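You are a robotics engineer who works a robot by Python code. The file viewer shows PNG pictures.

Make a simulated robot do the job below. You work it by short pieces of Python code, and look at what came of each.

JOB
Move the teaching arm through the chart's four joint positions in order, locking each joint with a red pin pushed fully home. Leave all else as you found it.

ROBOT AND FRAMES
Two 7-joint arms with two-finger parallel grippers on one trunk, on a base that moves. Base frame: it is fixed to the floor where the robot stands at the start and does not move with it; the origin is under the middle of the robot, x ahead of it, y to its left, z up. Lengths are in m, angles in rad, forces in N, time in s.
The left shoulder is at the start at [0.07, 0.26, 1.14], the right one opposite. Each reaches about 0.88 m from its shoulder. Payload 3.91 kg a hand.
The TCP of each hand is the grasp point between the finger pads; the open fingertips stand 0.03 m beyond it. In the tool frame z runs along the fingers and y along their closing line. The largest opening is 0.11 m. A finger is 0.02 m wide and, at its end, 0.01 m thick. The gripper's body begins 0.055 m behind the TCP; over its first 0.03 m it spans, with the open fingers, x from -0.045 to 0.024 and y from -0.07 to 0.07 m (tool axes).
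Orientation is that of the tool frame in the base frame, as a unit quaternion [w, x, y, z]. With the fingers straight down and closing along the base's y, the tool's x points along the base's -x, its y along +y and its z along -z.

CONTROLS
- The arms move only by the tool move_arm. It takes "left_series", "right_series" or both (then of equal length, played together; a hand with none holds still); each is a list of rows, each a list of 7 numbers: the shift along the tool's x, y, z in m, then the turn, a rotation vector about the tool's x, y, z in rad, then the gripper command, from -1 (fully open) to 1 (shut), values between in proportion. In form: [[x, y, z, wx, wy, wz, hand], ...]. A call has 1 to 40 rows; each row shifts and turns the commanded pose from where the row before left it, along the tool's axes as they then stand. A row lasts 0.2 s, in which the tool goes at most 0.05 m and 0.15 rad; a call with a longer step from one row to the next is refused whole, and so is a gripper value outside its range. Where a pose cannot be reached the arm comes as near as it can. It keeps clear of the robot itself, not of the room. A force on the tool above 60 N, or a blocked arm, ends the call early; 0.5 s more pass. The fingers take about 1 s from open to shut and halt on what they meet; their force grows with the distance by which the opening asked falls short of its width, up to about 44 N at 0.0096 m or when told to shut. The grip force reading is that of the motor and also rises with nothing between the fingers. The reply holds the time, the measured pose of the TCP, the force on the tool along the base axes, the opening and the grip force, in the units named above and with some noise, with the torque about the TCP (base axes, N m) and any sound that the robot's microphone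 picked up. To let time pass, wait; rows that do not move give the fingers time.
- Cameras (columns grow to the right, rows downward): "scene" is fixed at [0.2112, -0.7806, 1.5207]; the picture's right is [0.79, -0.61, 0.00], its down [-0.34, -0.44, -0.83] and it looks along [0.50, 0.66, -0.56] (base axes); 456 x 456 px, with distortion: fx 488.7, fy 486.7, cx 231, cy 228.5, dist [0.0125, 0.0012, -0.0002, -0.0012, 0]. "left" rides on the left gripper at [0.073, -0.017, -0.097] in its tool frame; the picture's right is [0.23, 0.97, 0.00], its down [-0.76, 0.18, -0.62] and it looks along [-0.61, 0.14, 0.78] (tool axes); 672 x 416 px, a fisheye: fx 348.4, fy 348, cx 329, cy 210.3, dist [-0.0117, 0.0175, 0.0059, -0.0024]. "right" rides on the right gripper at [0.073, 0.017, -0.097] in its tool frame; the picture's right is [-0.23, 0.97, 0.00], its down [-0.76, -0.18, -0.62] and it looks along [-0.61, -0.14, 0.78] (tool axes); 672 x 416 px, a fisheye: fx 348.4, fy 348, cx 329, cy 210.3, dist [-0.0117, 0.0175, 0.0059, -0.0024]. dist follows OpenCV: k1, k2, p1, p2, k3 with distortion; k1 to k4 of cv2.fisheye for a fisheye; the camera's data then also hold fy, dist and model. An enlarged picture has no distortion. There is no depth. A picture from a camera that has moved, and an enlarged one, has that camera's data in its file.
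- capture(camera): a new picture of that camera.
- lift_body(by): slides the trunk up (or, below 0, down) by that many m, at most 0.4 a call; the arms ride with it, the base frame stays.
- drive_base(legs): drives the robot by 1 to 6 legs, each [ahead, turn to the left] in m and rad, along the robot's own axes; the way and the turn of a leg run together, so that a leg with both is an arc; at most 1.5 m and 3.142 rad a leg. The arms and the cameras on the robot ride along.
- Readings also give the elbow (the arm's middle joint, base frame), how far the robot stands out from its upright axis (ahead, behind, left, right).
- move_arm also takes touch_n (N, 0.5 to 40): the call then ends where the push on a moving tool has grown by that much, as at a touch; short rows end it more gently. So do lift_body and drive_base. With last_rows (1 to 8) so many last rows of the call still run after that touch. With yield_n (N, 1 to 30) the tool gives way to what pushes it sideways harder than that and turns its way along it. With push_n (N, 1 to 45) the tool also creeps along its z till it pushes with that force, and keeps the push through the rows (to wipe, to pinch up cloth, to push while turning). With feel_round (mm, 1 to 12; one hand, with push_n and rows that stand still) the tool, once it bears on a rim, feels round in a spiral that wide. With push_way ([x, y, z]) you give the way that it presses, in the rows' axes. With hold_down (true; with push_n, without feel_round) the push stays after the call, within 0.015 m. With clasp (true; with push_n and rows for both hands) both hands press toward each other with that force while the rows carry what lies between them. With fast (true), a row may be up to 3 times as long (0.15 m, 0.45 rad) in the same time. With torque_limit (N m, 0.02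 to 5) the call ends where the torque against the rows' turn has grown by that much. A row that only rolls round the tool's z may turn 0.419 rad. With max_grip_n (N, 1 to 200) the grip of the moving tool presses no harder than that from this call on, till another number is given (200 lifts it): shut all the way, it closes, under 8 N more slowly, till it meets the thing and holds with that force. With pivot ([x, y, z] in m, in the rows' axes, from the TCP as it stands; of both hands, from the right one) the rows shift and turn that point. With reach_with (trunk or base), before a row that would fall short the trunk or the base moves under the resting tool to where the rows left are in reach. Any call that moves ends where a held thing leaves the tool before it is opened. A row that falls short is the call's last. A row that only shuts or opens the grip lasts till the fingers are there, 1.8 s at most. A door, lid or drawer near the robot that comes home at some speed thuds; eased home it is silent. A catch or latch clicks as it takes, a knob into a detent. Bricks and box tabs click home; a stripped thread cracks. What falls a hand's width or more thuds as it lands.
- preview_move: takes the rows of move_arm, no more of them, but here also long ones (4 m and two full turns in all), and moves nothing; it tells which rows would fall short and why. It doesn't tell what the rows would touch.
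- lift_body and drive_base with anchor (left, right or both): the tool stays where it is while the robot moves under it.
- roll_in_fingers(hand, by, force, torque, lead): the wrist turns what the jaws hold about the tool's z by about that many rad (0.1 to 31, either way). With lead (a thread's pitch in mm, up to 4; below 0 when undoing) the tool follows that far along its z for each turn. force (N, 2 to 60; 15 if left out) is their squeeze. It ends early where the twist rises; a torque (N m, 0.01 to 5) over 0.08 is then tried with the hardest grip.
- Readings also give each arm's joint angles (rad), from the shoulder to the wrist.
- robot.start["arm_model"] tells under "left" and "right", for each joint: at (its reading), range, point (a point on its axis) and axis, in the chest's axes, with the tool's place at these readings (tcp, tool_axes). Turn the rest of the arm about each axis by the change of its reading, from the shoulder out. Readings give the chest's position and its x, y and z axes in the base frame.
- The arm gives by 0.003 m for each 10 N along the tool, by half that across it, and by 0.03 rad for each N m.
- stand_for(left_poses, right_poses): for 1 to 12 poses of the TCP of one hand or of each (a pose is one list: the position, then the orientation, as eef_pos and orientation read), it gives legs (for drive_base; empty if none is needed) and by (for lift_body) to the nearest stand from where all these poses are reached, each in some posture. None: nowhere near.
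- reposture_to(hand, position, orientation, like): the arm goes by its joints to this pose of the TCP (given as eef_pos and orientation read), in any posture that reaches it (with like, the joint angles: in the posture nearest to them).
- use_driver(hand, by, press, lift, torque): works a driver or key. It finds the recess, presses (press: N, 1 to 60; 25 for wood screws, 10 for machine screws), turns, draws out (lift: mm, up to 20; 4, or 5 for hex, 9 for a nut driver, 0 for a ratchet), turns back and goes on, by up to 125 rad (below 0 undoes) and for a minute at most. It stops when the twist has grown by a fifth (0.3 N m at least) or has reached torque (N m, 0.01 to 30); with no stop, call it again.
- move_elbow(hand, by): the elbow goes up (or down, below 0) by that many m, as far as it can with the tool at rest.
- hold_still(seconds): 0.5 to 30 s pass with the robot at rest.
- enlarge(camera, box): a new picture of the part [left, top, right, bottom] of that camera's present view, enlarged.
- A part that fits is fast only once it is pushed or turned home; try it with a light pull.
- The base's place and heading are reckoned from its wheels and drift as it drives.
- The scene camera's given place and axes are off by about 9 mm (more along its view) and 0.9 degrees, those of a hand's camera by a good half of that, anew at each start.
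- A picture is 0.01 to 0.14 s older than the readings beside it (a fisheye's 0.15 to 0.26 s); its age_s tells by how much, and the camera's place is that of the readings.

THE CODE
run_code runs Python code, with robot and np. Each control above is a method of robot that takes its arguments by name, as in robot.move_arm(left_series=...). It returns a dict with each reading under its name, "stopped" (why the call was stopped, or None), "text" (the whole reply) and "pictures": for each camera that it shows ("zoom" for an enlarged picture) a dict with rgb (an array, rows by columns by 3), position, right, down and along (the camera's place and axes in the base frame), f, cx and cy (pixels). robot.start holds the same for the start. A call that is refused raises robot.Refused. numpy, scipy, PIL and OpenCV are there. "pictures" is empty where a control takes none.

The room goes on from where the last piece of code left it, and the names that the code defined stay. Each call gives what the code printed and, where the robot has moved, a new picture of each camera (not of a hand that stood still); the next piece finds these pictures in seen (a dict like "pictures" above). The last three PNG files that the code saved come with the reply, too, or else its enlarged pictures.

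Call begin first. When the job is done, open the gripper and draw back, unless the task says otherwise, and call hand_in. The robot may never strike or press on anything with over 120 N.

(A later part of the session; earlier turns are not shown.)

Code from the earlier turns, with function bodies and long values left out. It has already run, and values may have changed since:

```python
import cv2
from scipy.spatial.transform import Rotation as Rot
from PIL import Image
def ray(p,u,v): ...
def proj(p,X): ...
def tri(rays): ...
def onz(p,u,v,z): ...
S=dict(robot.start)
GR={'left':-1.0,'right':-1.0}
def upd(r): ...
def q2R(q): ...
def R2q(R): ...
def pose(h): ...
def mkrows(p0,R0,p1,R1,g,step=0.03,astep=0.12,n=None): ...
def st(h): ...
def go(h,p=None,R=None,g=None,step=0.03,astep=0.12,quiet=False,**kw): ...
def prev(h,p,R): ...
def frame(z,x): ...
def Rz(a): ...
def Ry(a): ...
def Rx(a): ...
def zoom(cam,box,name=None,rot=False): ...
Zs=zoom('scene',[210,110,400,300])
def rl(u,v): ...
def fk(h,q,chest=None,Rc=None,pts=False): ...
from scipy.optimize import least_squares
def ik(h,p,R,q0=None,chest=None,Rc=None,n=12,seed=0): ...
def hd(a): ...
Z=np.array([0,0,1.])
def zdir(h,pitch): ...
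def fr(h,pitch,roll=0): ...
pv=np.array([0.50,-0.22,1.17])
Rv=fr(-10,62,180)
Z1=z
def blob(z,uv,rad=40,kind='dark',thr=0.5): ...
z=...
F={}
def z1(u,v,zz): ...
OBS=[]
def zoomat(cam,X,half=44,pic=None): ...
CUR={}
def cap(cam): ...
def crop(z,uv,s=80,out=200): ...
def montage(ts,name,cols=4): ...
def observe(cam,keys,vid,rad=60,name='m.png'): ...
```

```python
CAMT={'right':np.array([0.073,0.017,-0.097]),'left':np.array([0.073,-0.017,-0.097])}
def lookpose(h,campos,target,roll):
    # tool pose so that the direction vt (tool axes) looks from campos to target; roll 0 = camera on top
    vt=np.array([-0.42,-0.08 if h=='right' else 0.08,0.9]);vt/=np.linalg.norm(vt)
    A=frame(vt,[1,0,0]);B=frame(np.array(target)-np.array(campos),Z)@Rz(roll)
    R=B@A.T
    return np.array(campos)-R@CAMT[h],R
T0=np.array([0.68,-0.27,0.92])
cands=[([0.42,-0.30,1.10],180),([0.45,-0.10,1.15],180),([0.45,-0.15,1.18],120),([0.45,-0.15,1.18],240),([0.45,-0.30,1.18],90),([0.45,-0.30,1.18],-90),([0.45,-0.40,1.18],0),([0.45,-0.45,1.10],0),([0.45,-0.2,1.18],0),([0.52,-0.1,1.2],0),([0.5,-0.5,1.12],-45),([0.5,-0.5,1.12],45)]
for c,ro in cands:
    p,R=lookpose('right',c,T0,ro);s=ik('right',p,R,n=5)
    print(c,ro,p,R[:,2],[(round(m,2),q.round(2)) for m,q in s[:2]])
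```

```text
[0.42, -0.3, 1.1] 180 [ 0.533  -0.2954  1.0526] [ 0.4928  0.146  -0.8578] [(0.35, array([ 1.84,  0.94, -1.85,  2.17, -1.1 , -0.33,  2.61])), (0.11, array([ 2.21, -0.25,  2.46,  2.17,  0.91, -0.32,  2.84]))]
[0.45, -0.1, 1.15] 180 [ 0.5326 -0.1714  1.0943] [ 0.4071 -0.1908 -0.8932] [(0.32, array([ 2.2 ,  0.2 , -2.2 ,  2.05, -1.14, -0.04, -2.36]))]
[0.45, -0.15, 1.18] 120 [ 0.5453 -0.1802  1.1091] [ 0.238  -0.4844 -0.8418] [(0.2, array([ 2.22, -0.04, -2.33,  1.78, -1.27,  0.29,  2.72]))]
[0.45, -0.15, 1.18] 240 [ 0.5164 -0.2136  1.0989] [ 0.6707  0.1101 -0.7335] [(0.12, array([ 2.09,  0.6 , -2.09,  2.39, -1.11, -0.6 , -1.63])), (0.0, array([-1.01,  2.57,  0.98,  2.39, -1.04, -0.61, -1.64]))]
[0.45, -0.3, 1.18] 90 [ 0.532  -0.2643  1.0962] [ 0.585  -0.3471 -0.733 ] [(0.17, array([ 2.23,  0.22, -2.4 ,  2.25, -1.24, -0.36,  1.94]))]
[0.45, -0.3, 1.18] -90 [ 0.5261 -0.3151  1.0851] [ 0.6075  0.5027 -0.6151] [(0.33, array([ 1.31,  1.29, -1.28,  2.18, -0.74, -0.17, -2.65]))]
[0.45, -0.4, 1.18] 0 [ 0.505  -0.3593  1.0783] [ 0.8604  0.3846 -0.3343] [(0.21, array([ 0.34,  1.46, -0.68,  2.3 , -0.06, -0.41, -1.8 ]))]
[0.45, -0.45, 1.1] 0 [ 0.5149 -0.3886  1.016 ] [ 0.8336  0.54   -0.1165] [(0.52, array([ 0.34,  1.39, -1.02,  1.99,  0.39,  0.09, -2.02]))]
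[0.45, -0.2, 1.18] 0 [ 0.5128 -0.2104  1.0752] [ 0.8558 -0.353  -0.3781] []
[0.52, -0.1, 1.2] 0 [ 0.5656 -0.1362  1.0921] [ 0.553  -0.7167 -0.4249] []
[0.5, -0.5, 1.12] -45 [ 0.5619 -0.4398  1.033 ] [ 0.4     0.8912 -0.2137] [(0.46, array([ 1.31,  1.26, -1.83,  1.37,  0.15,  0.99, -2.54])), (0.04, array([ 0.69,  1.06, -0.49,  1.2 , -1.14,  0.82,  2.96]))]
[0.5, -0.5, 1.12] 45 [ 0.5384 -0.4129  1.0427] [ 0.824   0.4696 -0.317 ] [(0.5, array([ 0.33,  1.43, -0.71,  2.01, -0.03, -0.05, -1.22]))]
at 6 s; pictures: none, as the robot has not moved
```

```python
def safe_go(h,p,R,**kw):
    p0,R0=pose(h)
    rows=mkrows(p0,R0,np.array(p,float),R,GR[h],0.05,0.15)
    t=robot.preview_move(**{h+'_series':rows})['text']
    if not t.startswith('every row'):
        print('PREVIEW',t); return None
    return go(h,p,R,**kw)
def settle(t=0.6): return upd(robot.hold_still(seconds=t))
for vid,(c,ro) in [(2,([0.45,-0.10,1.15],180)),(3,([0.45,-0.15,1.18],240))]:
    p,R=lookpose('right',c,T0,ro)
    if safe_go('right',p,R) is None: break
    settle();observe('right',list(F),vid,name=f'm{vid}.png');print(S['right_joint angles'])
```

```text
right p [ 0.5333 -0.1708  1.0954] z [ 0.408  -0.1931 -0.8923] x [-0.7202  0.5326 -0.4446] F [0.2, -0.7, 0.3] T [0.01, 0.0, -0.03] w 0.11 gf 0.0 stop None
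[2.149, 0.225, -2.121, 2.042, -1.234, -0.058, -2.372]
right p [ 0.5142 -0.2129  1.0974] z [ 0.6702  0.1128 -0.7335] x [-0.1828  0.983  -0.0159] F [0.3, 0.1, -0.1] T [-0.01, 0.02, 0.0] w 0.11 gf 0.1 stop None
[2.101, 0.595, -2.103, 2.391, -1.091, -0.604, -1.627]
at 11 s; pictures: scene, right, m2.png, m3.png
```

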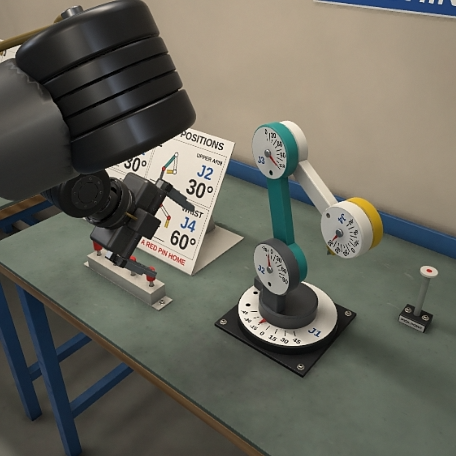

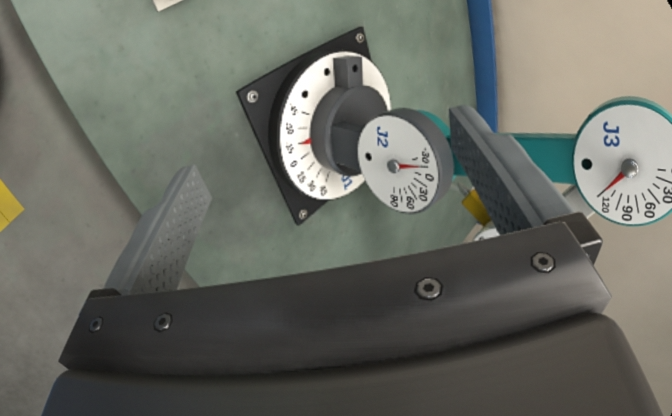

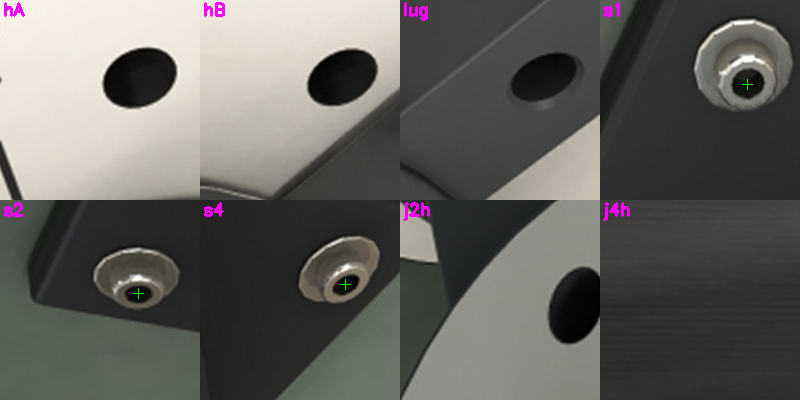

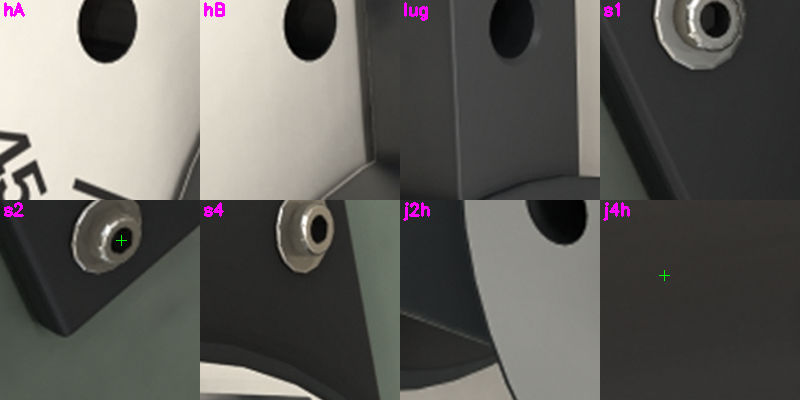

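```python
CAL={'right':np.zeros(6),'left':np.zeros(6),'scene':np.zeros(6)}
def corr(cam,o,d,Rt,c=None):
    c=CAL[cam] if c is None else c
    return o+Rt@c[:3], Rt@Rot.from_rotvec(c[3:]).as_matrix()@Rt.T@d
def cpic(cam,p,Rt=None):
    if p.get('cal'): return p
    Rt=(pose(cam)[1] if cam!='scene' else np.eye(3)) if Rt is None else Rt
    c=CAL[cam];D=Rt@Rot.from_rotvec(c[3:]).as_matrix()@Rt.T
    q=dict(p);q['position']=p['position']+Rt@c[:3];q['cal']=True
    for k in('right','down','along'): q[k]=D@p[k]
    return q
def blob2(z,uv,rad,kind):
    best=None
    for r_,dx,dy in [(45,0,0)]+[(45,i,j) for i in range(-rad,rad+1,25) for j in range(-rad,rad+1,25)]:
        c=(uv[0]+dx,uv[1]+dy)
        H,W=z['rgb'].shape[:2]
        if not(0<c[0]<W and 0<c[1]<H): continue
        b=blob(z,c,r_,kind)
        if b and b[2]>12:
            g=z['rgb'][int(b[1]),int(b[0])].mean()
            if kind=='dark' and g>32: continue
            d=np.hypot(b[0]-uv[0],b[1]-uv[1])
            if best is None or d<best[0]-3: best=(d,b)
            if d<15: break
    if best is None: return None
    b=best[1]; return blob(z,b[:2],int(b[2]*0.9+8),kind) or b
def observe(cam,keys,vid,rad=75,name='m.png'):
    global OBS
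    OBS=[o for o in OBS if not(o['v']==vid and o['cam']==cam and o['k'] in keys)]
    cap(cam);ts=[];Rt=pose(cam)[1] if cam!='scene' else np.eye(3)
    for k in keys:
        z=zoomat(cam,F[k],pic=cpic(cam,CUR[cam]))
        if z is None: continue
        uv=proj(cpic(cam,z),F[k])[0]
        b=blob2(z,uv,rad,'red' if k.startswith('red') else 'dark')
        t=crop(z,uv,125)
        if b:
            o,d=ray(z,b[0],b[1]);OBS.append(dict(k=k,v=vid,cam=cam,o=o,d=d,Rt=Rt,size=b[2]/z['f']*(d@z['along'])))
            cv2.drawMarker(t,(int(100+(b[0]-uv[0])*.8),int(100+(b[1]-uv[1])*.8)),(0,255,0),cv2.MARKER_CROSS,10,1)
        cv2.putText(t,k,(3,15),0,0.55,(255,0,255),2);ts.append(t)
    montage(ts,name)
def ba(cams=('right',),verbose=True):
    ob=[o for o in OBS if o['cam'] in cams]
    ks=[k for k in F if sum(o['k']==k for o in ob)>=2];ob=[o for o in ob if o['k'] in ks]
    x0=np.r_[np.concatenate([CAL[c] for c in cams]),np.concatenate([F[k] for k in ks])];nc=6*len(cams)
    def res(x):
        out=[]
        for o in ob:
            i=cams.index(o['cam']);j=ks.index(o['k'])
            oo,d=corr(o['cam'],o['o'],o['d'],o['Rt'],x[6*i:6*i+6])
            out.append(np.cross(x[nc+3*j:nc+3*j+3]-oo,d)*1000)
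        return np.array(out)
    def f(x): return np.r_[res(x).ravel()/0.3,x[:nc]/np.tile([.005]*3+[.009]*3,len(cams))]
    s=least_squares(f,x0,loss='soft_l1',f_scale=2,x_scale=0.001)
    for i,c in enumerate(cams): CAL[c]=s.x[6*i:6*i+6]
    for j,k in enumerate(ks): F[k]=s.x[nc+3*j:nc+3*j+3]
    sd=np.sqrt(np.diag(np.linalg.inv(s.jac.T@s.jac)))
    if verbose:
        for i,c in enumerate(cams): print(c,CAL[c],'sd',sd[6*i:6*i+6])
        e=np.linalg.norm(res(s.x),axis=1)
        for j,k in enumerate(ks): print(k,F[k],'sd',sd[nc+3*j:nc+3*j+3],[(o['v'],round(float(x),1)) for o,x in zip(ob,e) if o['k']==k])
OBS=[o for o in OBS if o['k']!='j4h']
KEYS=['hA','hB','lug','s1','s2','s4','j2h']
observe('right',KEYS,3,name='m3.png')
ba()
```

```text
right [-0.0076  0.0019  0.0126 -0.0044 -0.0047 -0.0009] sd [0.0018 0.0015 0.0022 0.0041 0.003  0.0084]
hA [ 0.6849 -0.2404  0.8745] sd [0.003  0.0011 0.0041] [(1, 0.0), (3, 0.0)]
hB [ 0.7182 -0.2213  0.8751] sd [0.0038 0.0009 0.0045] [(1, 0.0), (3, 0.0)]
lug [ 0.7373 -0.2187  0.9003] sd [0.0043 0.0007 0.0043] [(1, 0.0), (3, 0.0)]
s1 [ 0.6317 -0.232   0.8591] sd [0.0013 0.0012 0.0019] [(1, 0.3), (2, 0.3), (3, 0.2)]
s2 [ 0.6754 -0.3986  0.8583] sd [0.0021 0.0018 0.0013] [(1, 0.1), (2, 0.3), (3, 0.1)]
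s4 [ 0.7961 -0.1896  0.8594] sd [0.0023 0.0006 0.0027] [(1, 0.1), (2, 0.1), (3, 0.0)]
j2h [ 0.6888 -0.2935  0.9595] sd [0.0028 0.0014 0.0026] [(1, 0.0), (3, 0.0)]
at 11 s; pictures: m3.png
```

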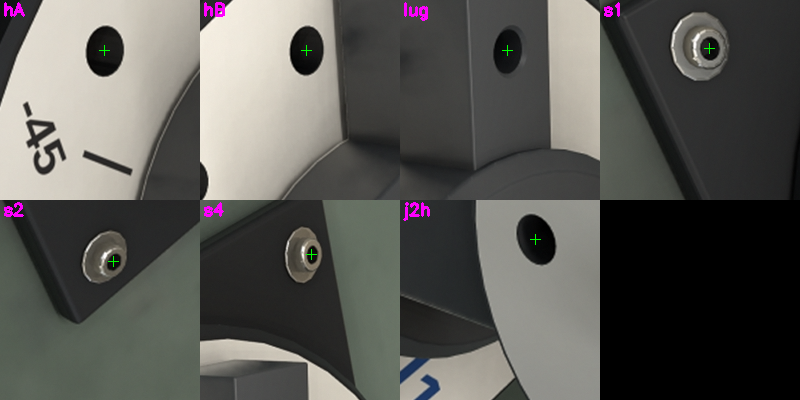

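```python
for vid,(c,ro) in [(4,([0.45,-0.30,1.18],-90)),(5,([0.45,-0.42,1.18],0)),(6,([0.48,-0.5,1.14],45))]:
    p,R=lookpose('right',c,T0,ro)
    if safe_go('right',p,R) is None: break
    settle();observe('right',KEYS,vid,name=f'm{vid}.png');print(S['right_joint angles']);ba(verbose=False)
ba()
```

```text
right p [ 0.5263 -0.3161  1.0861] z [ 0.6076  0.5051 -0.6129] x [-0.3958  0.8616  0.3177] F [-0.2, 0.0, -0.1] T [-0.02, 0.0, -0.02] w 0.11 gf 0.0 stop None
[1.876, 1.283, -1.99, 2.182, -0.52, -0.15, -2.611]
right p [ 0.506  -0.3749  1.0785] z [ 0.8391  0.4412 -0.3182] x [0.2668 0.1759 0.9476] F [0.0, -0.4, 0.2] T [-0.03, -0.05, 0.02] w 0.11 gf 0.2 stop None
[1.532, 1.522, -1.997, 2.232, 0.103, -0.246, -1.824]
right p [ 0.5191 -0.4153  1.062 ] z [ 0.8388  0.4226 -0.3433] x [ 0.5116 -0.3957  0.7627] F [0.7, 0.5, 0.1] T [-0.01, 0.02, 0.01] w 0.11 gf 0.1 stop None
[1.494, 1.532, -1.965, 2.108, 0.082, -0.134, -1.157]
right [-0.0126 -0.0018  0.0113 -0.0203  0.0073  0.0186] sd [0.0014 0.001  0.0018 0.0019 0.0022 0.0041]
hA [ 0.6795 -0.2378  0.881 ] sd [0.0005 0.0003 0.0005] [(1, 0.1), (3, 0.2), (4, 0.7), (5, 0.9), (6, 0.5)]
hB [ 0.7134 -0.2196  0.8807] sd [0.0004 0.0003 0.0005] [(1, 0.0), (3, 0.5), (4, 0.8), (5, 1.1), (6, 0.8)]
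lug [ 0.7312 -0.2178  0.9062] sd [0.0005 0.0003 0.0005] [(1, 0.3), (3, 0.4), (4, 0.5), (5, 1.2), (6, 1.4)]
s1 [ 0.6286 -0.2291  0.8646] sd [0.0006 0.0004 0.0005] [(1, 0.4), (2, 0.7), (3, 0.1), (4, 0.6), (5, 0.7), (6, 0.5)]
s2 [ 0.6687 -0.3914  0.8616] sd [0.0006 0.0008 0.0005] [(1, 1.0), (2, 0.6), (3, 0.6), (4, 0.9), (5, 0.1)]
s4 [ 0.7838 -0.1884  0.8719] sd [0.0006 0.0004 0.0007] [(1, 0.4), (2, 1.0), (3, 0.9), (4, 2.9), (5, 9.8), (6, 6.4)]
j2h [ 0.6805 -0.2908  0.9649] sd [0.0005 0.0002 0.0005] [(1, 0.8), (3, 0.5), (5, 0.5), (6, 0.6)]
at 18 s; pictures: scene, right, m4.png, m5.png, m6.png
```

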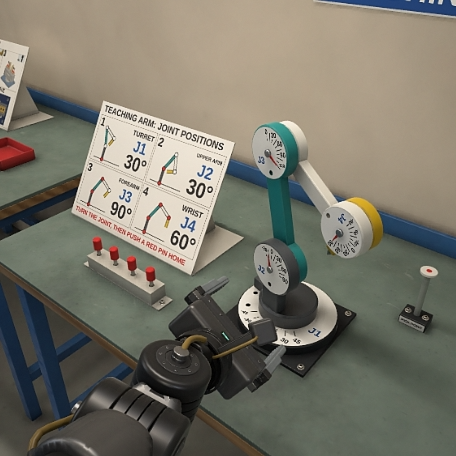

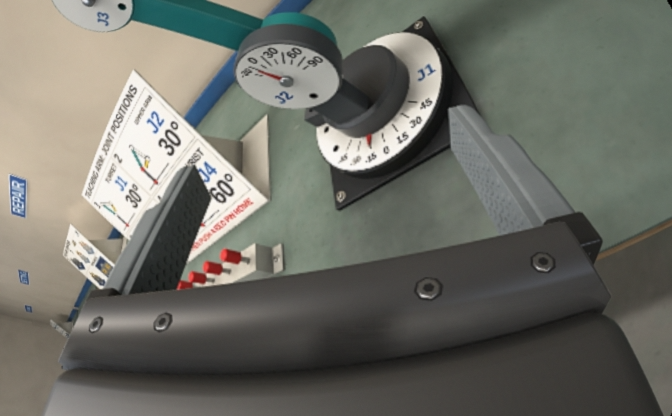

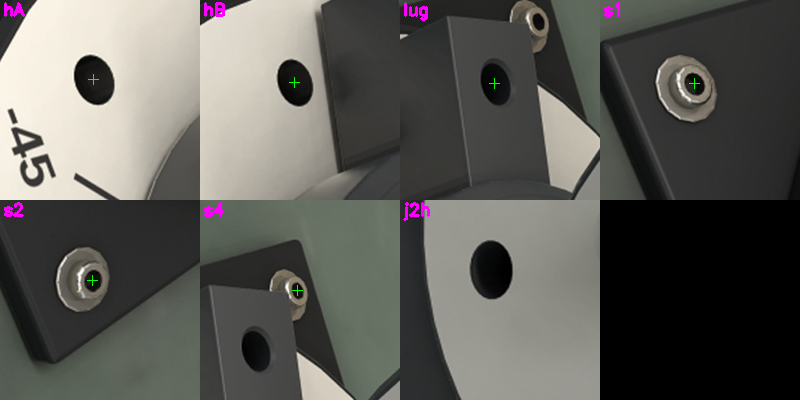

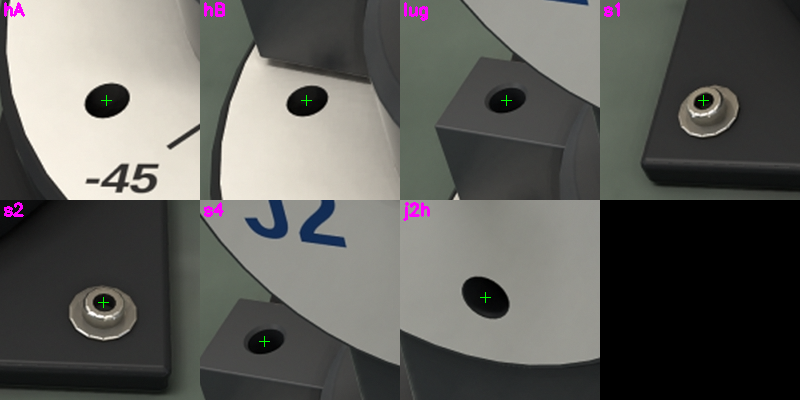

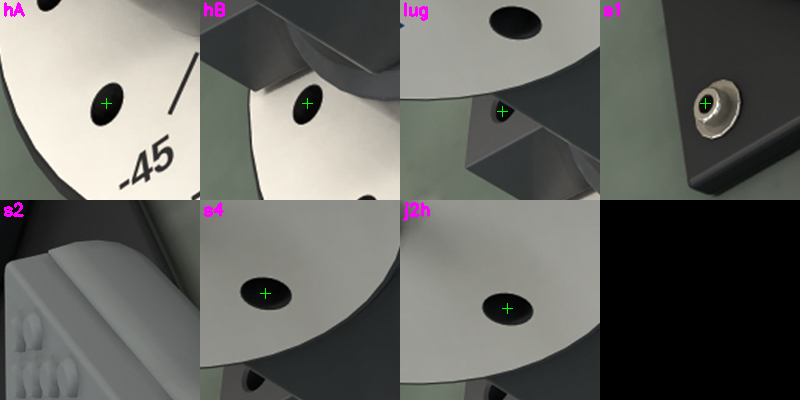

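```python
OBS=[o for o in OBS if (o['k'],o['v']) not in [('s4',5),('s4',6),('lug',6)]]
ba()
for k in ['hA','hB','lug','j2h']:
    print(k,[round(1000*o['size']*np.linalg.norm(F[k]-o['o']),1) for o in OBS if o['k']==k])
print(np.linalg.norm(F['s1']-F['s2']),np.linalg.norm(F['s1']-F['s4']),np.linalg.norm(F['hA']-F['hB']))
```

```text
right [-0.0076  0.0004  0.0061 -0.0142  0.0002  0.0156] sd [0.0013 0.001  0.0018 0.0018 0.002  0.0042]
hA [ 0.6786 -0.2378  0.8808] sd [0.0005 0.0003 0.0004] [(1, 0.3), (3, 0.3), (4, 0.5), (5, 0.5), (6, 0.7)]
hB [ 0.7126 -0.2193  0.8807] sd [0.0004 0.0003 0.0005] [(1, 0.2), (3, 0.5), (4, 0.5), (5, 0.5), (6, 1.0)]
lug [ 0.7316 -0.2173  0.9063] sd [0.0005 0.0003 0.0005] [(1, 0.1), (3, 0.2), (4, 0.6), (5, 0.3)]
s1 [ 0.6271 -0.2289  0.8637] sd [0.0006 0.0004 0.0005] [(1, 0.4), (2, 1.1), (3, 0.2), (4, 0.5), (5, 0.4), (6, 0.7)]
s2 [ 0.6679 -0.3943  0.862 ] sd [0.0006 0.0008 0.0005] [(1, 0.7), (2, 1.1), (3, 0.4), (4, 0.8), (5, 0.2)]
s4 [ 0.7926 -0.1883  0.8644] sd [0.001  0.0004 0.0009] [(1, 0.4), (2, 0.7), (3, 0.4), (4, 0.8)]
j2h [ 0.6805 -0.2912  0.9657] sd [0.0005 0.0002 0.0005] [(1, 0.4), (3, 0.2), (5, 0.6), (6, 0.6)]
hA [np.float64(9.6), np.float64(9.9), np.float64(9.9), np.float64(9.4), np.float64(9.5)]
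hB [np.float64(9.7), np.float64(10.2), np.float64(10.0), np.float64(9.4), np.float64(9.6)]
lug [np.float64(9.0), np.float64(9.5), np.float64(9.2), np.float64(8.7)]
j2h [np.float64(8.9), np.float64(8.9), np.float64(9.0), np.float64(8.8)]
0.17034441296457528 0.1704470124180245 0.038725396789842485
at 18 s; pictures: none, as the robot has not moved
```

```python
C=(F['s2']+F['s4'])/2;C[2]=0;print(C)
H0=193.8
p,R=lookpose('right',[0.46,-0.47,1.25],[0.72,-0.31,1.12],0)
print(p,R[:,2])
if safe_go('right',p,R) is not None:
    settle();cap('right');V7=cpic('right',CUR['right'])
    Z7=cpic('right',zoom('right',[180,0,470,290],'a.png'))
```

```text
[ 0.7303 -0.2913  0.    ]
[ 0.5412 -0.4102  1.1802] [0.8943 0.4464 0.0324]
right p [ 0.5428 -0.4111  1.1792] z [0.8925 0.4495 0.0359] x [-0.0301 -0.0202  0.9993] F [0.2, 0.0, -0.4] T [0.02, 0.0, 0.0] w 0.11 gf 0.0 stop None
at 21 s; pictures: scene, right, a.png
```

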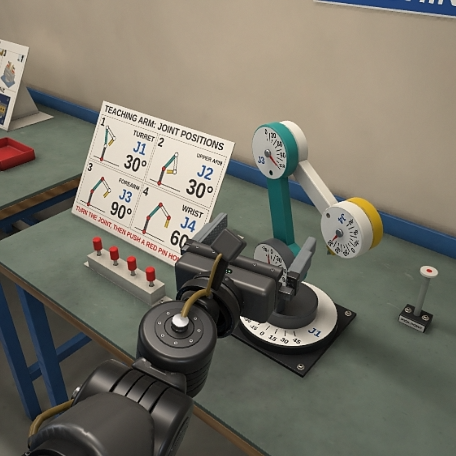

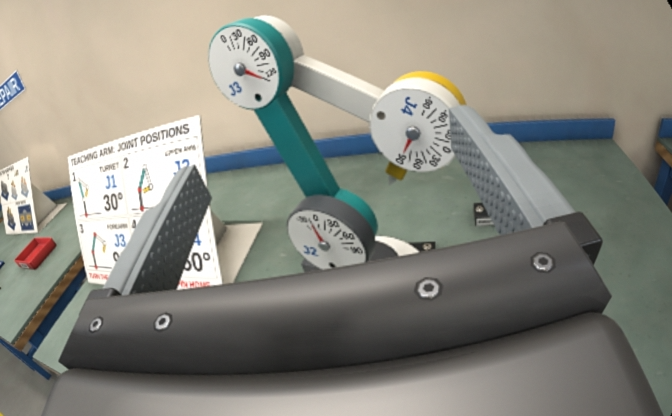

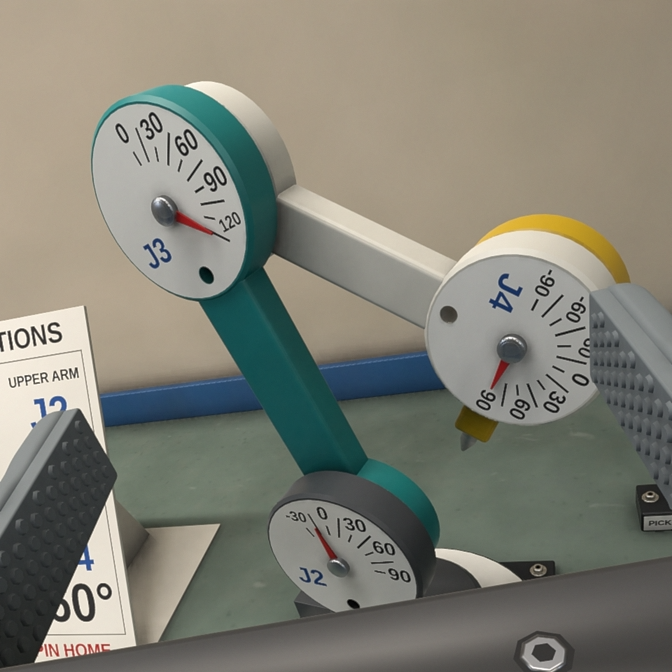

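```python
Rt1=[o for o in OBS if o['v']==1][0]['Rt'];Z1c=cpic('right',Z1,Rt1)
def r1(u,v): return ray(Z1c,671-u,671-v)
j4h=tri([r1(446,13),ray(Z7,448,314)]);print('j4h',j4h)
print('j4c',tri([r1(496,32),ray(Z7,511,348)]))
print('j2c',tri([r1(396,293),ray(Z7,337,566)]))
print('tip',tri([r1(400,168),ray(Z7,463,451)]))
F['j4h']=j4h[0]
def onplane(p,u,v,X0,nn):
    o,d=ray(p,u,v);return o+d*((X0-o)@nn)/(d@nn)
n0=hd(H0-15);a0=hd(H0+90-15)
def loc(X,n=n0,a=a0): return np.array([(X-C)@n,(X-C)@a,X[2]])
print('j2h',loc(F['j2h']),'j4h',loc(F['j4h']))
for off in (0.02,0.022,0.025): print(off,loc(onplane(Z7,206,275,C+off*n0,n0)),loc(onplane(Z7,163,209,C+(off+0.006)*n0,n0)))
```

```text
j4h (array([ 0.7289, -0.358 ,  1.1226]), [0.0021344993871920447, 0.002134499387192327])
j4c (array([ 0.7258, -0.3856,  1.1066]), [0.002062368912338168, 0.002062368912338326])
j2c (array([ 0.6767, -0.2906,  1.0033]), [0.0019997919634824448, 0.0019997919634824057])
tip (array([ 0.765 , -0.3374,  1.0217]), [0.0017930094128342886, 0.001793009412833961])
j2h [0.0498 0.001  0.9657] j4h [0.     0.0667 1.1226]
0.02 [ 0.02   -0.0444  1.1596] [ 0.026  -0.049   1.1929]
0.022 [ 0.022  -0.0425  1.1603] [ 0.028  -0.047   1.1933]
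0.025 [ 0.025  -0.0397  1.1613] [ 0.031  -0.044   1.1939]
at 21 s; pictures: none, as the robot has not moved
```

```python
def addobs(k,vid,z,uv,Rt,cam='right',rad=25,refine=True):
    b=blob(z,uv,rad) if refine else (uv[0],uv[1],0,0)
    print(k,vid,b)
    o,d=ray(z,b[0],b[1]);OBS.append(dict(k=k,v=vid,cam=cam,o=o,d=d,Rt=Rt,size=b[2]/z['f']*(d@z['along'])))
addobs('j4h',1,Z1,(671-446,671-13),Rt1,refine=False)
F['j3h']=onplane(Z7,206,275,C+0.025*n0,n0)
_b2=blob2
def blob2(z,uv,rad,kind):
    if kind=='gray': return blob(z,uv,70)
    return _b2(z,uv,rad,kind)
def observe(cam,keys,vid,rad=50,name='m.png'):
    global OBS
    OBS=[o for o in OBS if not(o['v']==vid and o['cam']==cam and o['k'] in keys)]
    cap(cam);ts=[];Rt=pose(cam)[1] if cam!='scene' else np.eye(3)
    for k in keys:
        z=zoomat(cam,F[k],pic=cpic(cam,CUR[cam]))
        if z is None: continue
        uv=proj(cpic(cam,z),F[k])[0]
        b=blob2(z,uv,rad,'red' if k.startswith('red') else 'gray' if k[:3] in('j4h','j3h') else 'dark')
        t=crop(z,uv,125)
        if b:
            o,d=ray(z,b[0],b[1]);OBS.append(dict(k=k,v=vid,cam=cam,o=o,d=d,Rt=Rt,size=b[2]/z['f']*(d@z['along'])))
            cv2.drawMarker(t,(int(100+(b[0]-uv[0])*.8),int(100+(b[1]-uv[1])*.8)),(0,255,0),cv2.MARKER_CROSS,10,1)
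        cv2.putText(t,k,(3,15),0,0.55,(255,0,255),2);ts.append(t)
    montage(ts,name)
observe('right',['j4h','j3h','j2h'],7,name='m7.png')
p,R=lookpose('right',[0.47,-0.50,1.17],[0.71,-0.30,1.07],-70)
print(p,R[:,2])
if safe_go('right',p,R) is not None:
    settle();observe('right',['j4h','j3h','j2h','hA','s1','s2'],8,name='m8.png')
ba()
```

```text
j4h 1 (225, 658, 0, 0)
[ 0.5669 -0.4459  1.1179] [ 0.4808  0.8748 -0.0594]
right p [ 0.5669 -0.4452  1.1188] z [ 0.4827  0.8735 -0.063 ] x [-0.781   0.4619  0.4203] F [-0.7, -0.3, -1.0] T [-0.02, -0.01, 0.01] w 0.11 gf 0.1 stop None
right [-0.0022  0.0013 -0.0007 -0.009  -0.0056  0.0062] sd [0.0006 0.0006 0.0005 0.0014 0.0014 0.0014]
hA [ 0.6774 -0.2378  0.8805] sd [0.0003 0.0002 0.0004] [(1, 0.6), (3, 0.7), (4, 0.3), (5, 0.2), (6, 0.9), (8, 0.5)]
hB [ 0.712  -0.2188  0.88  ] sd [0.0004 0.0002 0.0004] [(1, 0.5), (3, 0.8), (4, 0.3), (5, 0.2), (6, 1.0)]
lug [ 0.7315 -0.2164  0.9059] sd [0.0005 0.0002 0.0005] [(1, 0.5), (3, 0.6), (4, 0.3), (5, 0.1)]
s1 [ 0.6254 -0.2291  0.8622] sd [0.0003 0.0002 0.0004] [(1, 0.9), (2, 1.5), (3, 0.3), (4, 0.5), (5, 0.4), (6, 0.8), (8, 0.6)]
s2 [ 0.6677 -0.3979  0.8624] sd [0.0004 0.0003 0.0005] [(1, 0.5), (2, 1.7), (3, 0.4), (4, 0.7), (5, 0.3)]
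s4 [ 0.795  -0.187   0.8619] sd [0.0009 0.0002 0.0007] [(1, 0.6), (2, 1.1), (3, 0.3), (4, 0.6)]
j2h [ 0.68   -0.2915  0.967 ] sd [0.0003 0.0002 0.0003] [(1, 0.7), (3, 0.6), (5, 0.6), (6, 0.6), (7, 0.7), (8, 0.6)]
j4h [ 0.7302 -0.3593  1.1248] sd [0.0005 0.0003 0.0003] [(1, 0.2), (7, 0.5), (8, 0.3)]
j3h [ 0.7084 -0.2469  1.1608] sd [0.0014 0.0014 0.0004] [(7, 0.3), (8, 0.3)]
at 24 s; pictures: scene, right, m7.png, m8.png
```

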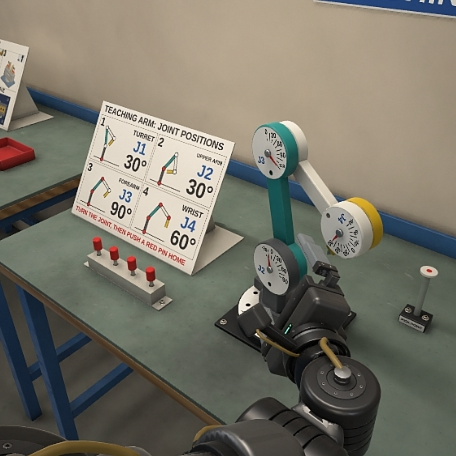

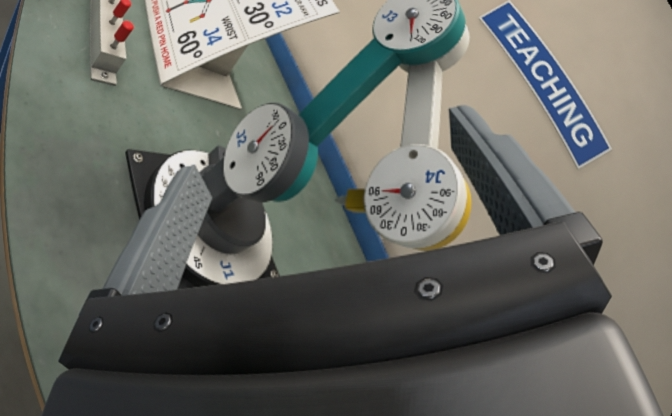

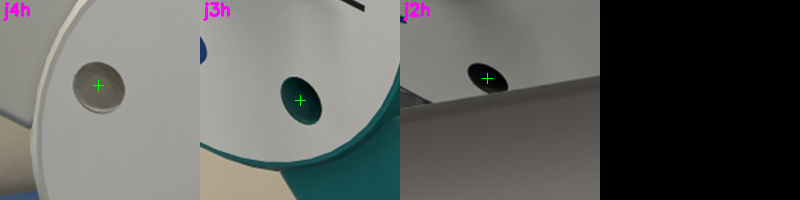

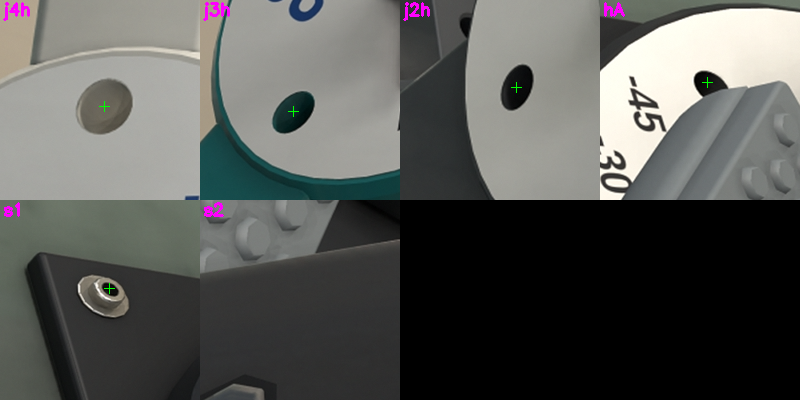

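```python
OBS=[o for o in OBS if (o['k'],o['v']) not in [('hA',8),('j2h',7)]]
for i in range(5):
    settle(0.5);c=cap('right');z=zoomat('right',F['j2h'],pic=cpic('right',c));uv=proj(cpic('right',z),F['j2h'])[0];b=blob(z,uv,50)
    print(S['right_eef_pos'],S['right_orientation'],c['position'],c['along'],c['right'],round(b[0]-z['cx'],1),round(b[1]-z['cy'],1),z['f'])
Image.fromarray(c['rgb']).save('a.png')
```

```text
[0.5671, -0.4454, 1.1185] [0.024, 0.33, 0.65, 0.684] [ 0.47   -0.5002  1.1706] [ 0.7947  0.4255 -0.433 ] [ 0.5641 -0.2542  0.7856] -667.4 -312.2 2342.9
[0.5671, -0.4455, 1.1185] [0.024, 0.33, 0.65, 0.684] [ 0.47   -0.5002  1.1706] [ 0.7948  0.4254 -0.433 ] [ 0.564  -0.2542  0.7856] -667.6 -312.2 2342.9
[0.5671, -0.4455, 1.1186] [0.024, 0.33, 0.65, 0.684] [ 0.47   -0.5002  1.1706] [ 0.7948  0.4254 -0.4329] [ 0.564  -0.2542  0.7856] -667.7 -312.1 2342.9
[0.567, -0.4454, 1.1185] [0.024, 0.33, 0.65, 0.684] [ 0.47   -0.5002  1.1706] [ 0.7948  0.4254 -0.433 ] [ 0.564  -0.2542  0.7856] -667.5 -312.0 2342.9
[0.5671, -0.4454, 1.1185] [0.024, 0.33, 0.65, 0.684] [ 0.47   -0.5002  1.1706] [ 0.7948  0.4254 -0.4329] [ 0.564  -0.2542  0.7856] -667.5 -311.8 2342.9
at 27 s; pictures: scene, a.png
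```

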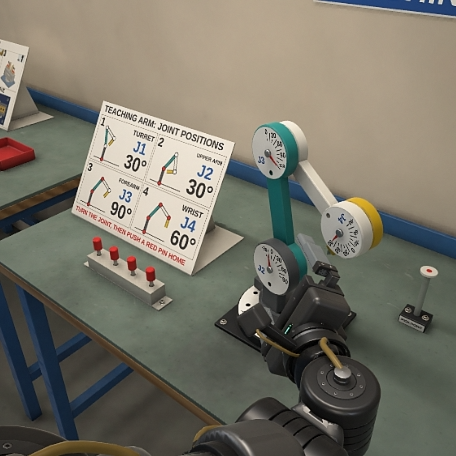

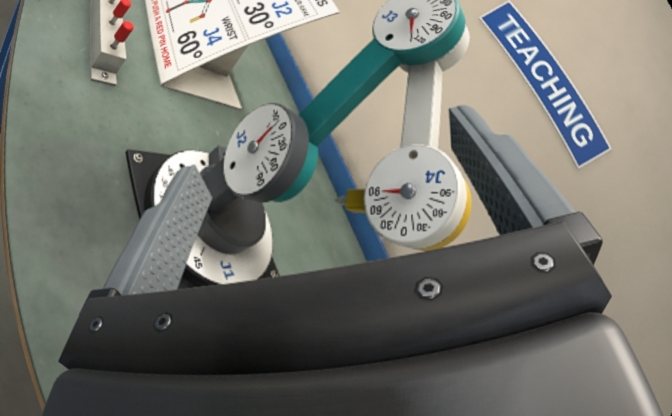

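```python
ba(verbose=False)
C=(F['s2']+F['s4'])/2;C[2]=0;H0=194.0;print(C)
M=dict(z2=1.0,L2=0.2,L3=0.17,L4=0.1,rh=0.033,R=0.045,f2=0.051,pitch=0.025)
def model(q):
    n=hd(H0+q[0]);a=hd(H0+q[0]+90)
    u=lambda t: np.sin(np.radians(t))*a+np.cos(np.radians(t))*Z
    m=dict(n=n,a=a,u2=u(q[1]),u3=u(q[1]+q[2]),u4=u(q[1]+q[2]+q[3]))
    m['c2']=C+M['f2']*n+M['z2']*Z;m['c3']=m['c2']-M['pitch']*n+M['L2']*m['u2'];m['c4']=m['c3']-M['pitch']*n+M['L3']*m['u3']
    m['h2']=m['c2']-M['rh']*Z;m['h3']=m['c3']-M['rh']*m['u2'];m['h4']=m['c4']-M['rh']*m['u3']
    m['tip']=m['c4']-1.48*M['pitch']*n+M['L4']*m['u4'];m['lug']=C-0.075*a+0.906*Z
    return m
def circ(c,nn,r,k=48):
    B=frame(nn,[0.3,0.2,0.9] if abs(nn[2])<0.9 else [1,0,0]);t=np.linspace(0,2*np.pi,k)
    return c+r*(np.outer(np.cos(t),B[:,0])+np.outer(np.sin(t),B[:,1]))
def draw(p,lines,name=None,col=(255,0,255),rot=False):
    im=np.ascontiguousarray(p['rgb'].copy())
    for L in lines:
        uv=proj(p,np.array(L));cv2.polylines(im,[np.round(uv*16).astype(np.int32)],False,col,1,cv2.LINE_AA,4)
    if rot: im=im[::-1,::-1]
    if name: Image.fromarray(im).save(name)
    return im
def wire(q):
    m=model(q);n=m['n'];L=[]
    for c in('c2','c3','c4'):
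        for d in(0,0.025,0.05): L.append(circ(m[c]-d*n,n,M['R']))
        L.append(circ(m['h'+c[1]],n,0.0045))
    L+=[[m['c2']-0.037*n,m['c3']-0.012*n],[m['c3']-0.037*n,m['c4']-0.012*n],[m['c4']-0.037*n,m['tip']],circ(m['lug'],Z,0.0045)]
    return L
Q=[-15,-15,135,90];m=model(Q)
for k,kk in[('h2','j2h'),('h3','j3h'),('h4','j4h'),('lug','lug')]: print(k,(F[kk]-m[k])*1000)
z=cpic('right',zoom('right',[200,0,490,290]));draw(z,wire(Q),'a.png')
Rt7=[o for o in OBS if o['v']==7][0]['Rt']
draw(cpic('right',Z1,Rt1),wire(Q),'b.png',rot=True)
```

```text
[ 0.7312 -0.2923  0.    ]
h2 [-0.1211 -0.1511 -0.0052]
h3 [ 3.1005  2.148  -0.4972]
h4 [ 0.7426 -0.4131  0.0392]
lug [-0.9645  0.9148  0.0657]
at 27 s; pictures: a.png, b.png
```

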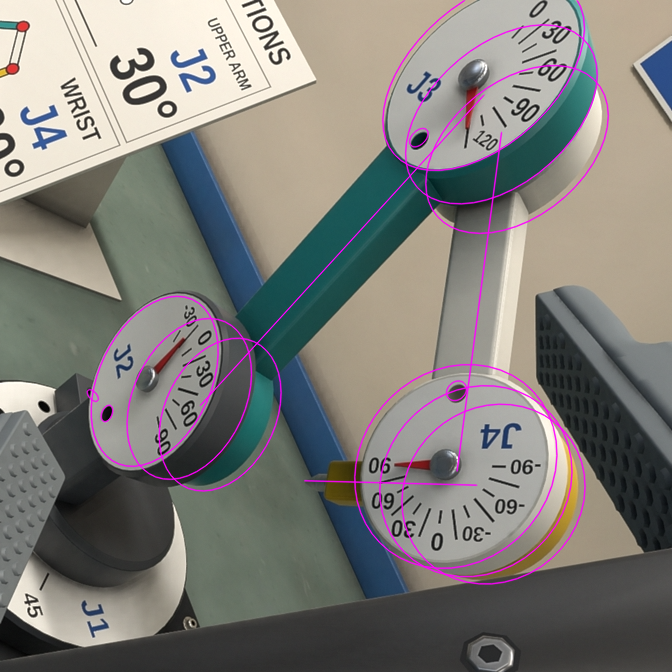

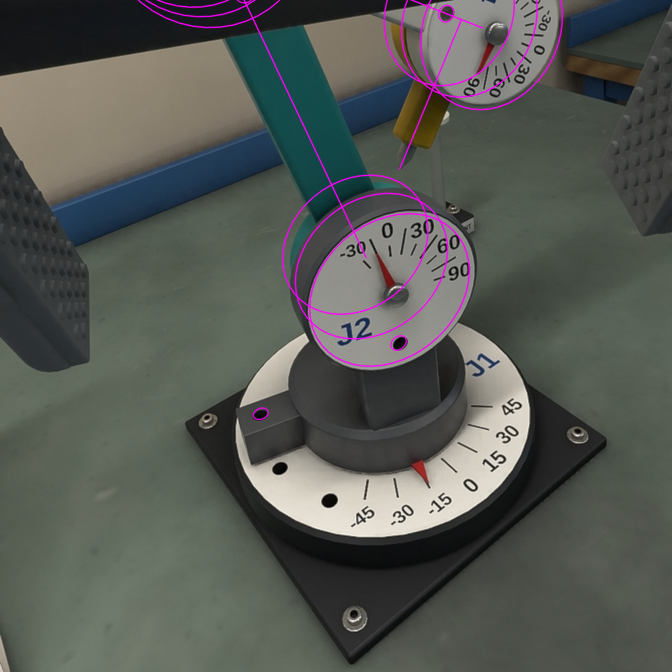

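```python
print(S['right_joint angles'],S['right_elbow'],S['chest position'])
for j1,off in [(-15,0.07),(-15,0.009),(10,0.009),(30,0.009),(30,0.08)]:
    m=model([j1,-15,135,90]);p=m['c2']+off*m['n'];R=frame(-m['n'],Z)
    s=ik('right',p,R,q0=S['right_joint angles'],n=3)
    print(j1,off,p,[(round(mm,2),q.round(2),fk('right',q,pts=True)[2][3].round(2)) for mm,q in s[:2]])
m=model(Q)
prev('right',m['c2']+0.08*m['n'],frame(-m['n'],Z));
```

```text
[1.511, 1.314, -2.014, 1.452, 0.452, 0.915, -2.719] [0.1923, -0.6202, 1.2415] [0.0009, 0.0004, 1.2651]
-15 0.07 [ 0.6102 -0.2902  1.    ] [(0.35, array([ 0.47,  0.73, -1.1 ,  1.92,  0.93, -0.59, -2.66]), array([ 0.22, -0.49,  1.  ]))]
-15 0.009 [ 0.6712 -0.2913  1.    ] [(0.58, array([ 0.73,  0.73, -1.34,  1.71,  0.88, -0.62, -2.4 ]), array([ 0.28, -0.49,  1.04]))]
10 0.009 [ 0.6764 -0.3168  1.    ] [(0.92, array([ 0.79,  0.93, -1.32,  1.59,  0.45, -0.08, -2.02]), array([ 0.25, -0.54,  1.09]))]
30 0.009 [ 0.688 -0.334  1.   ] [(1.12, array([ 0.9 ,  0.92, -1.36,  1.29,  0.29,  0.48, -1.89]), array([ 0.27, -0.54,  1.11]))]
30 0.08 [ 0.6369 -0.3833  1.    ] [(1.11, array([ 0.79,  1.07, -1.3 ,  1.4 ,  0.32,  0.53, -1.88]), array([ 0.23, -0.58,  1.12]))]
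every row is in reach
at 27 s; pictures: scene
```

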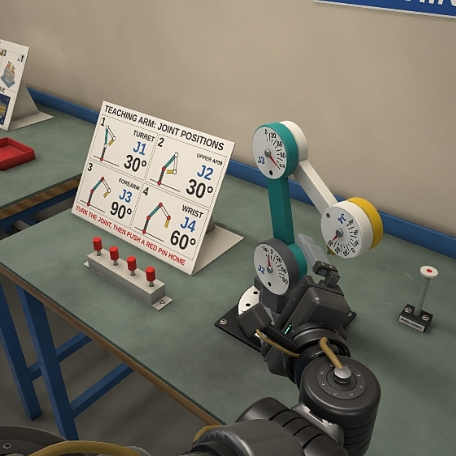

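```python
r=go('right',m['c2']+0.08*m['n'],frame(-m['n'],Z));print(S['right_joint angles'],S['right_elbow'])
p,R=lookpose('left',[0.42,0.04,1.25],[0.69,-0.25,0.93],180);print(p,R[:,2])
safe_go('left',p,R);print(S['left_joint angles'])
settle();cap('right');z=cpic('right',zoom('right',[180,0,490,290]));draw(z,wire(Q),'a.png')
```

```text
right p [ 0.6003 -0.2901  1.0001] z [ 0.9999 -0.017   0.0028] x [-0.0029 -0.0028  1.    ] F [1.3, -0.6, 0.0] T [-0.01, 0.0, 0.0] w 0.11 gf 0.1 stop None
[0.812, 0.794, -1.682, 1.925, 1.285, -0.686, -2.569] [0.2761, -0.5096, 1.0667]
[ 0.5002 -0.0339  1.1941] [ 0.2343 -0.3816 -0.8942]
PREVIEW left hand would fall short: row 2, 3, 4, 5 (row 2: joint 7 at its end (1 is at the shoulder); short by 0.045 m and 0.122 rad; another posture of the arm reaches the last pose; with reach_with the robot looks for a place from which the rows are in reach)
[2.672, 0.473, -1.653, 2.367, -1.225, 0.457, -2.892]
at 30 s; pictures: scene, right, a.png
```

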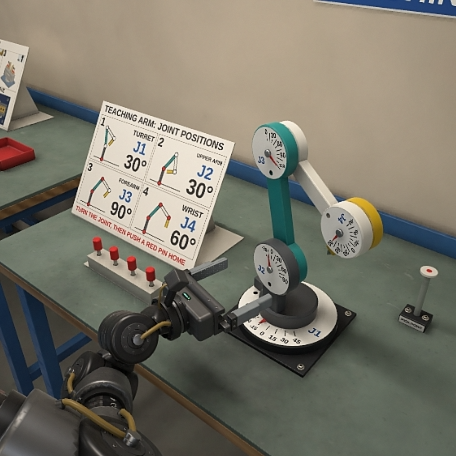

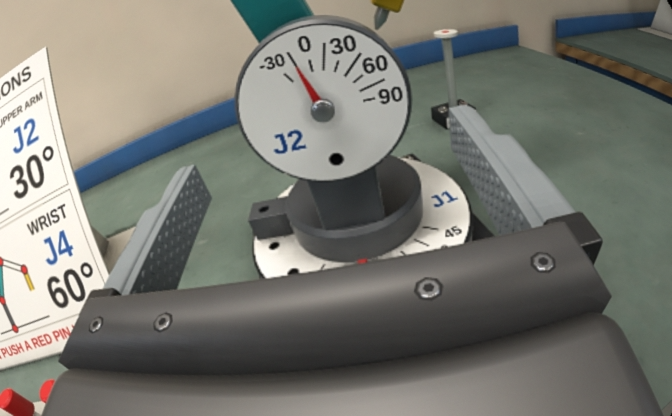

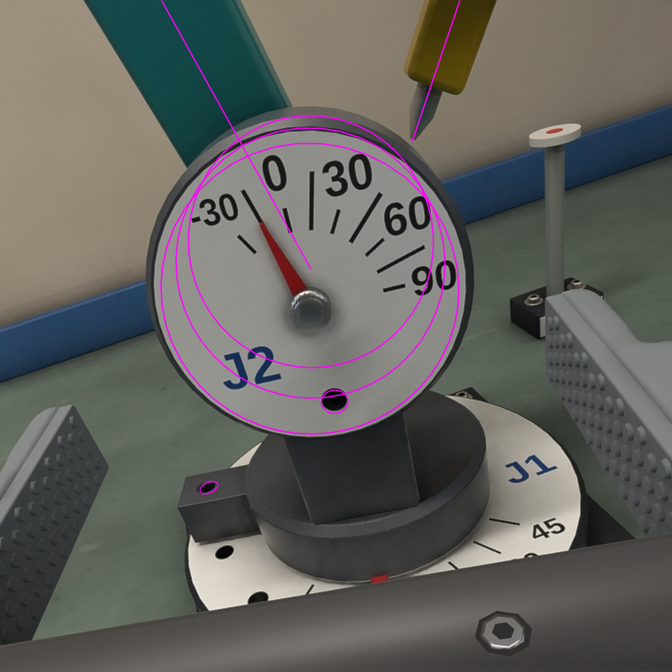

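```python
pl,Rl=pose('left')
safe_go('left',[0.47,0.04,1.24],fr(-10,68,180));print(S['left_joint angles'])
r=go('right',m['c2']+0.010*m['n'],frame(-m['n'],Z),step=0.01,touch_n=5)
print(r['text'][:200])
```

```text
left p [0.4673 0.0388 1.2394] z [ 0.3686 -0.0671 -0.9271] x [-0.9137  0.1575 -0.3747] F [0.2, 0.1, -0.8] T [0.01, -0.02, 0.0] w 0.1097 gf 0.0 stop None
[2.382, 0.154, -1.806, 1.993, -1.175, 0.305, -3.009]
right p [ 0.6693 -0.2897  0.9985] z [ 0.9999 -0.0155 -0.0071] x [ 0.0071 -0.0015  1.    ] F [0.2, 0.0, 0.3] T [-0.05, 0.03, 0.02] w 0.11 gf 0.0 stop None
clock: 35.8
left_eef_pos: [0.4678, 0.0387, 1.2392]
left_orientation: [0.19, 0.084, 0.978, -0.018]
left_force: [0.3, -0.5, -0.2]
left_ft_torque: [0.0, -0.03, -0.02]
left_grip_width: 0.1097
left_grip_fo
at 36 s; pictures: scene, right, left
```

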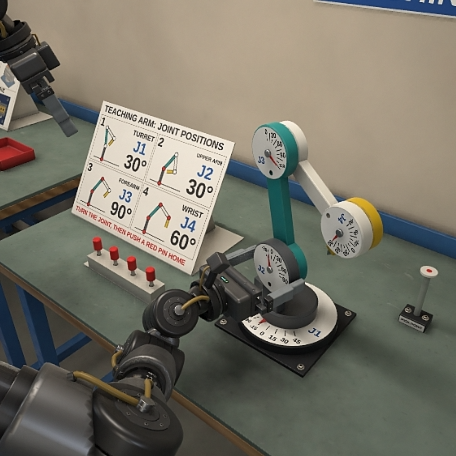

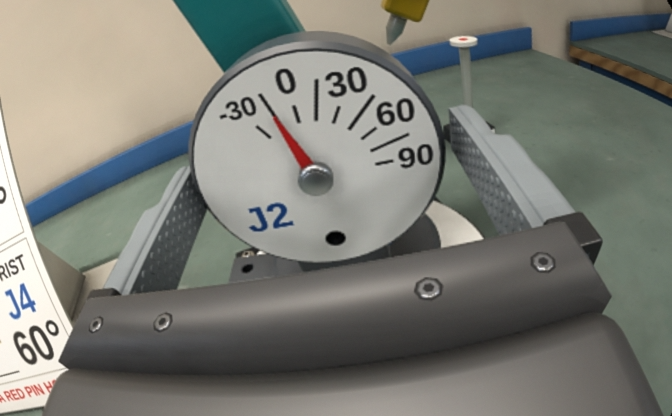

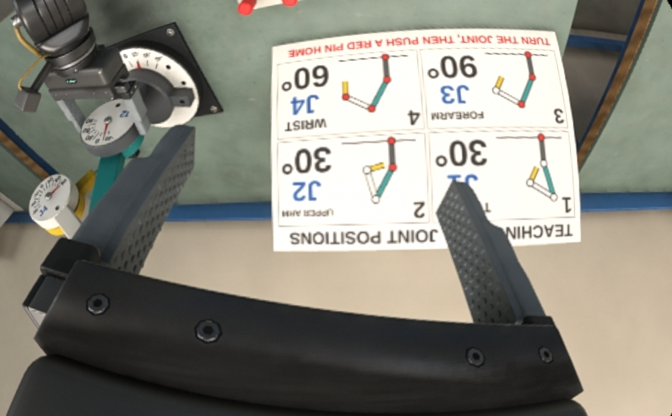

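```python
r=go('right',m['c2']+0.010*m['n'],frame(-m['n'],Z))
def grip(h,g,n=3,**kw):
    GR[h]=g
    r=upd(robot.move_arm(**{h+'_series':[[0,0,0,0,0,0,g]]*n},**kw));st(h);return r
r=grip('right',1.0,4,max_grip_n=30)
settle();st('right')
z=zoom('left',[60,20,230,190],'a.png',True)
```

```text
right p [ 0.6718 -0.2932  1.0008] z [ 0.9998 -0.0212  0.    ] x [0.     0.0042 1.    ] F [0.5, -0.2, -0.3] T [0.02, 0.0, 0.02] w 0.11 gf 0.0 stop None
right p [ 0.6712 -0.2929  1.0004] z [ 0.9999 -0.017   0.0028] x [-0.0029 -0.0028  1.    ] F [-0.7, 3.8, -0.7] T [0.02, -0.01, 0.01] w 0.0997 gf 26.3 stop None
right p [ 0.6712 -0.2929  1.0004] z [ 0.9998 -0.0198  0.    ] x [0. 0. 1.] F [-0.8, 3.4, 0.9] T [0.05, -0.07, -0.07] w 0.0997 gf 26.9 stop None
at 38 s; pictures: scene, right, a.png
```

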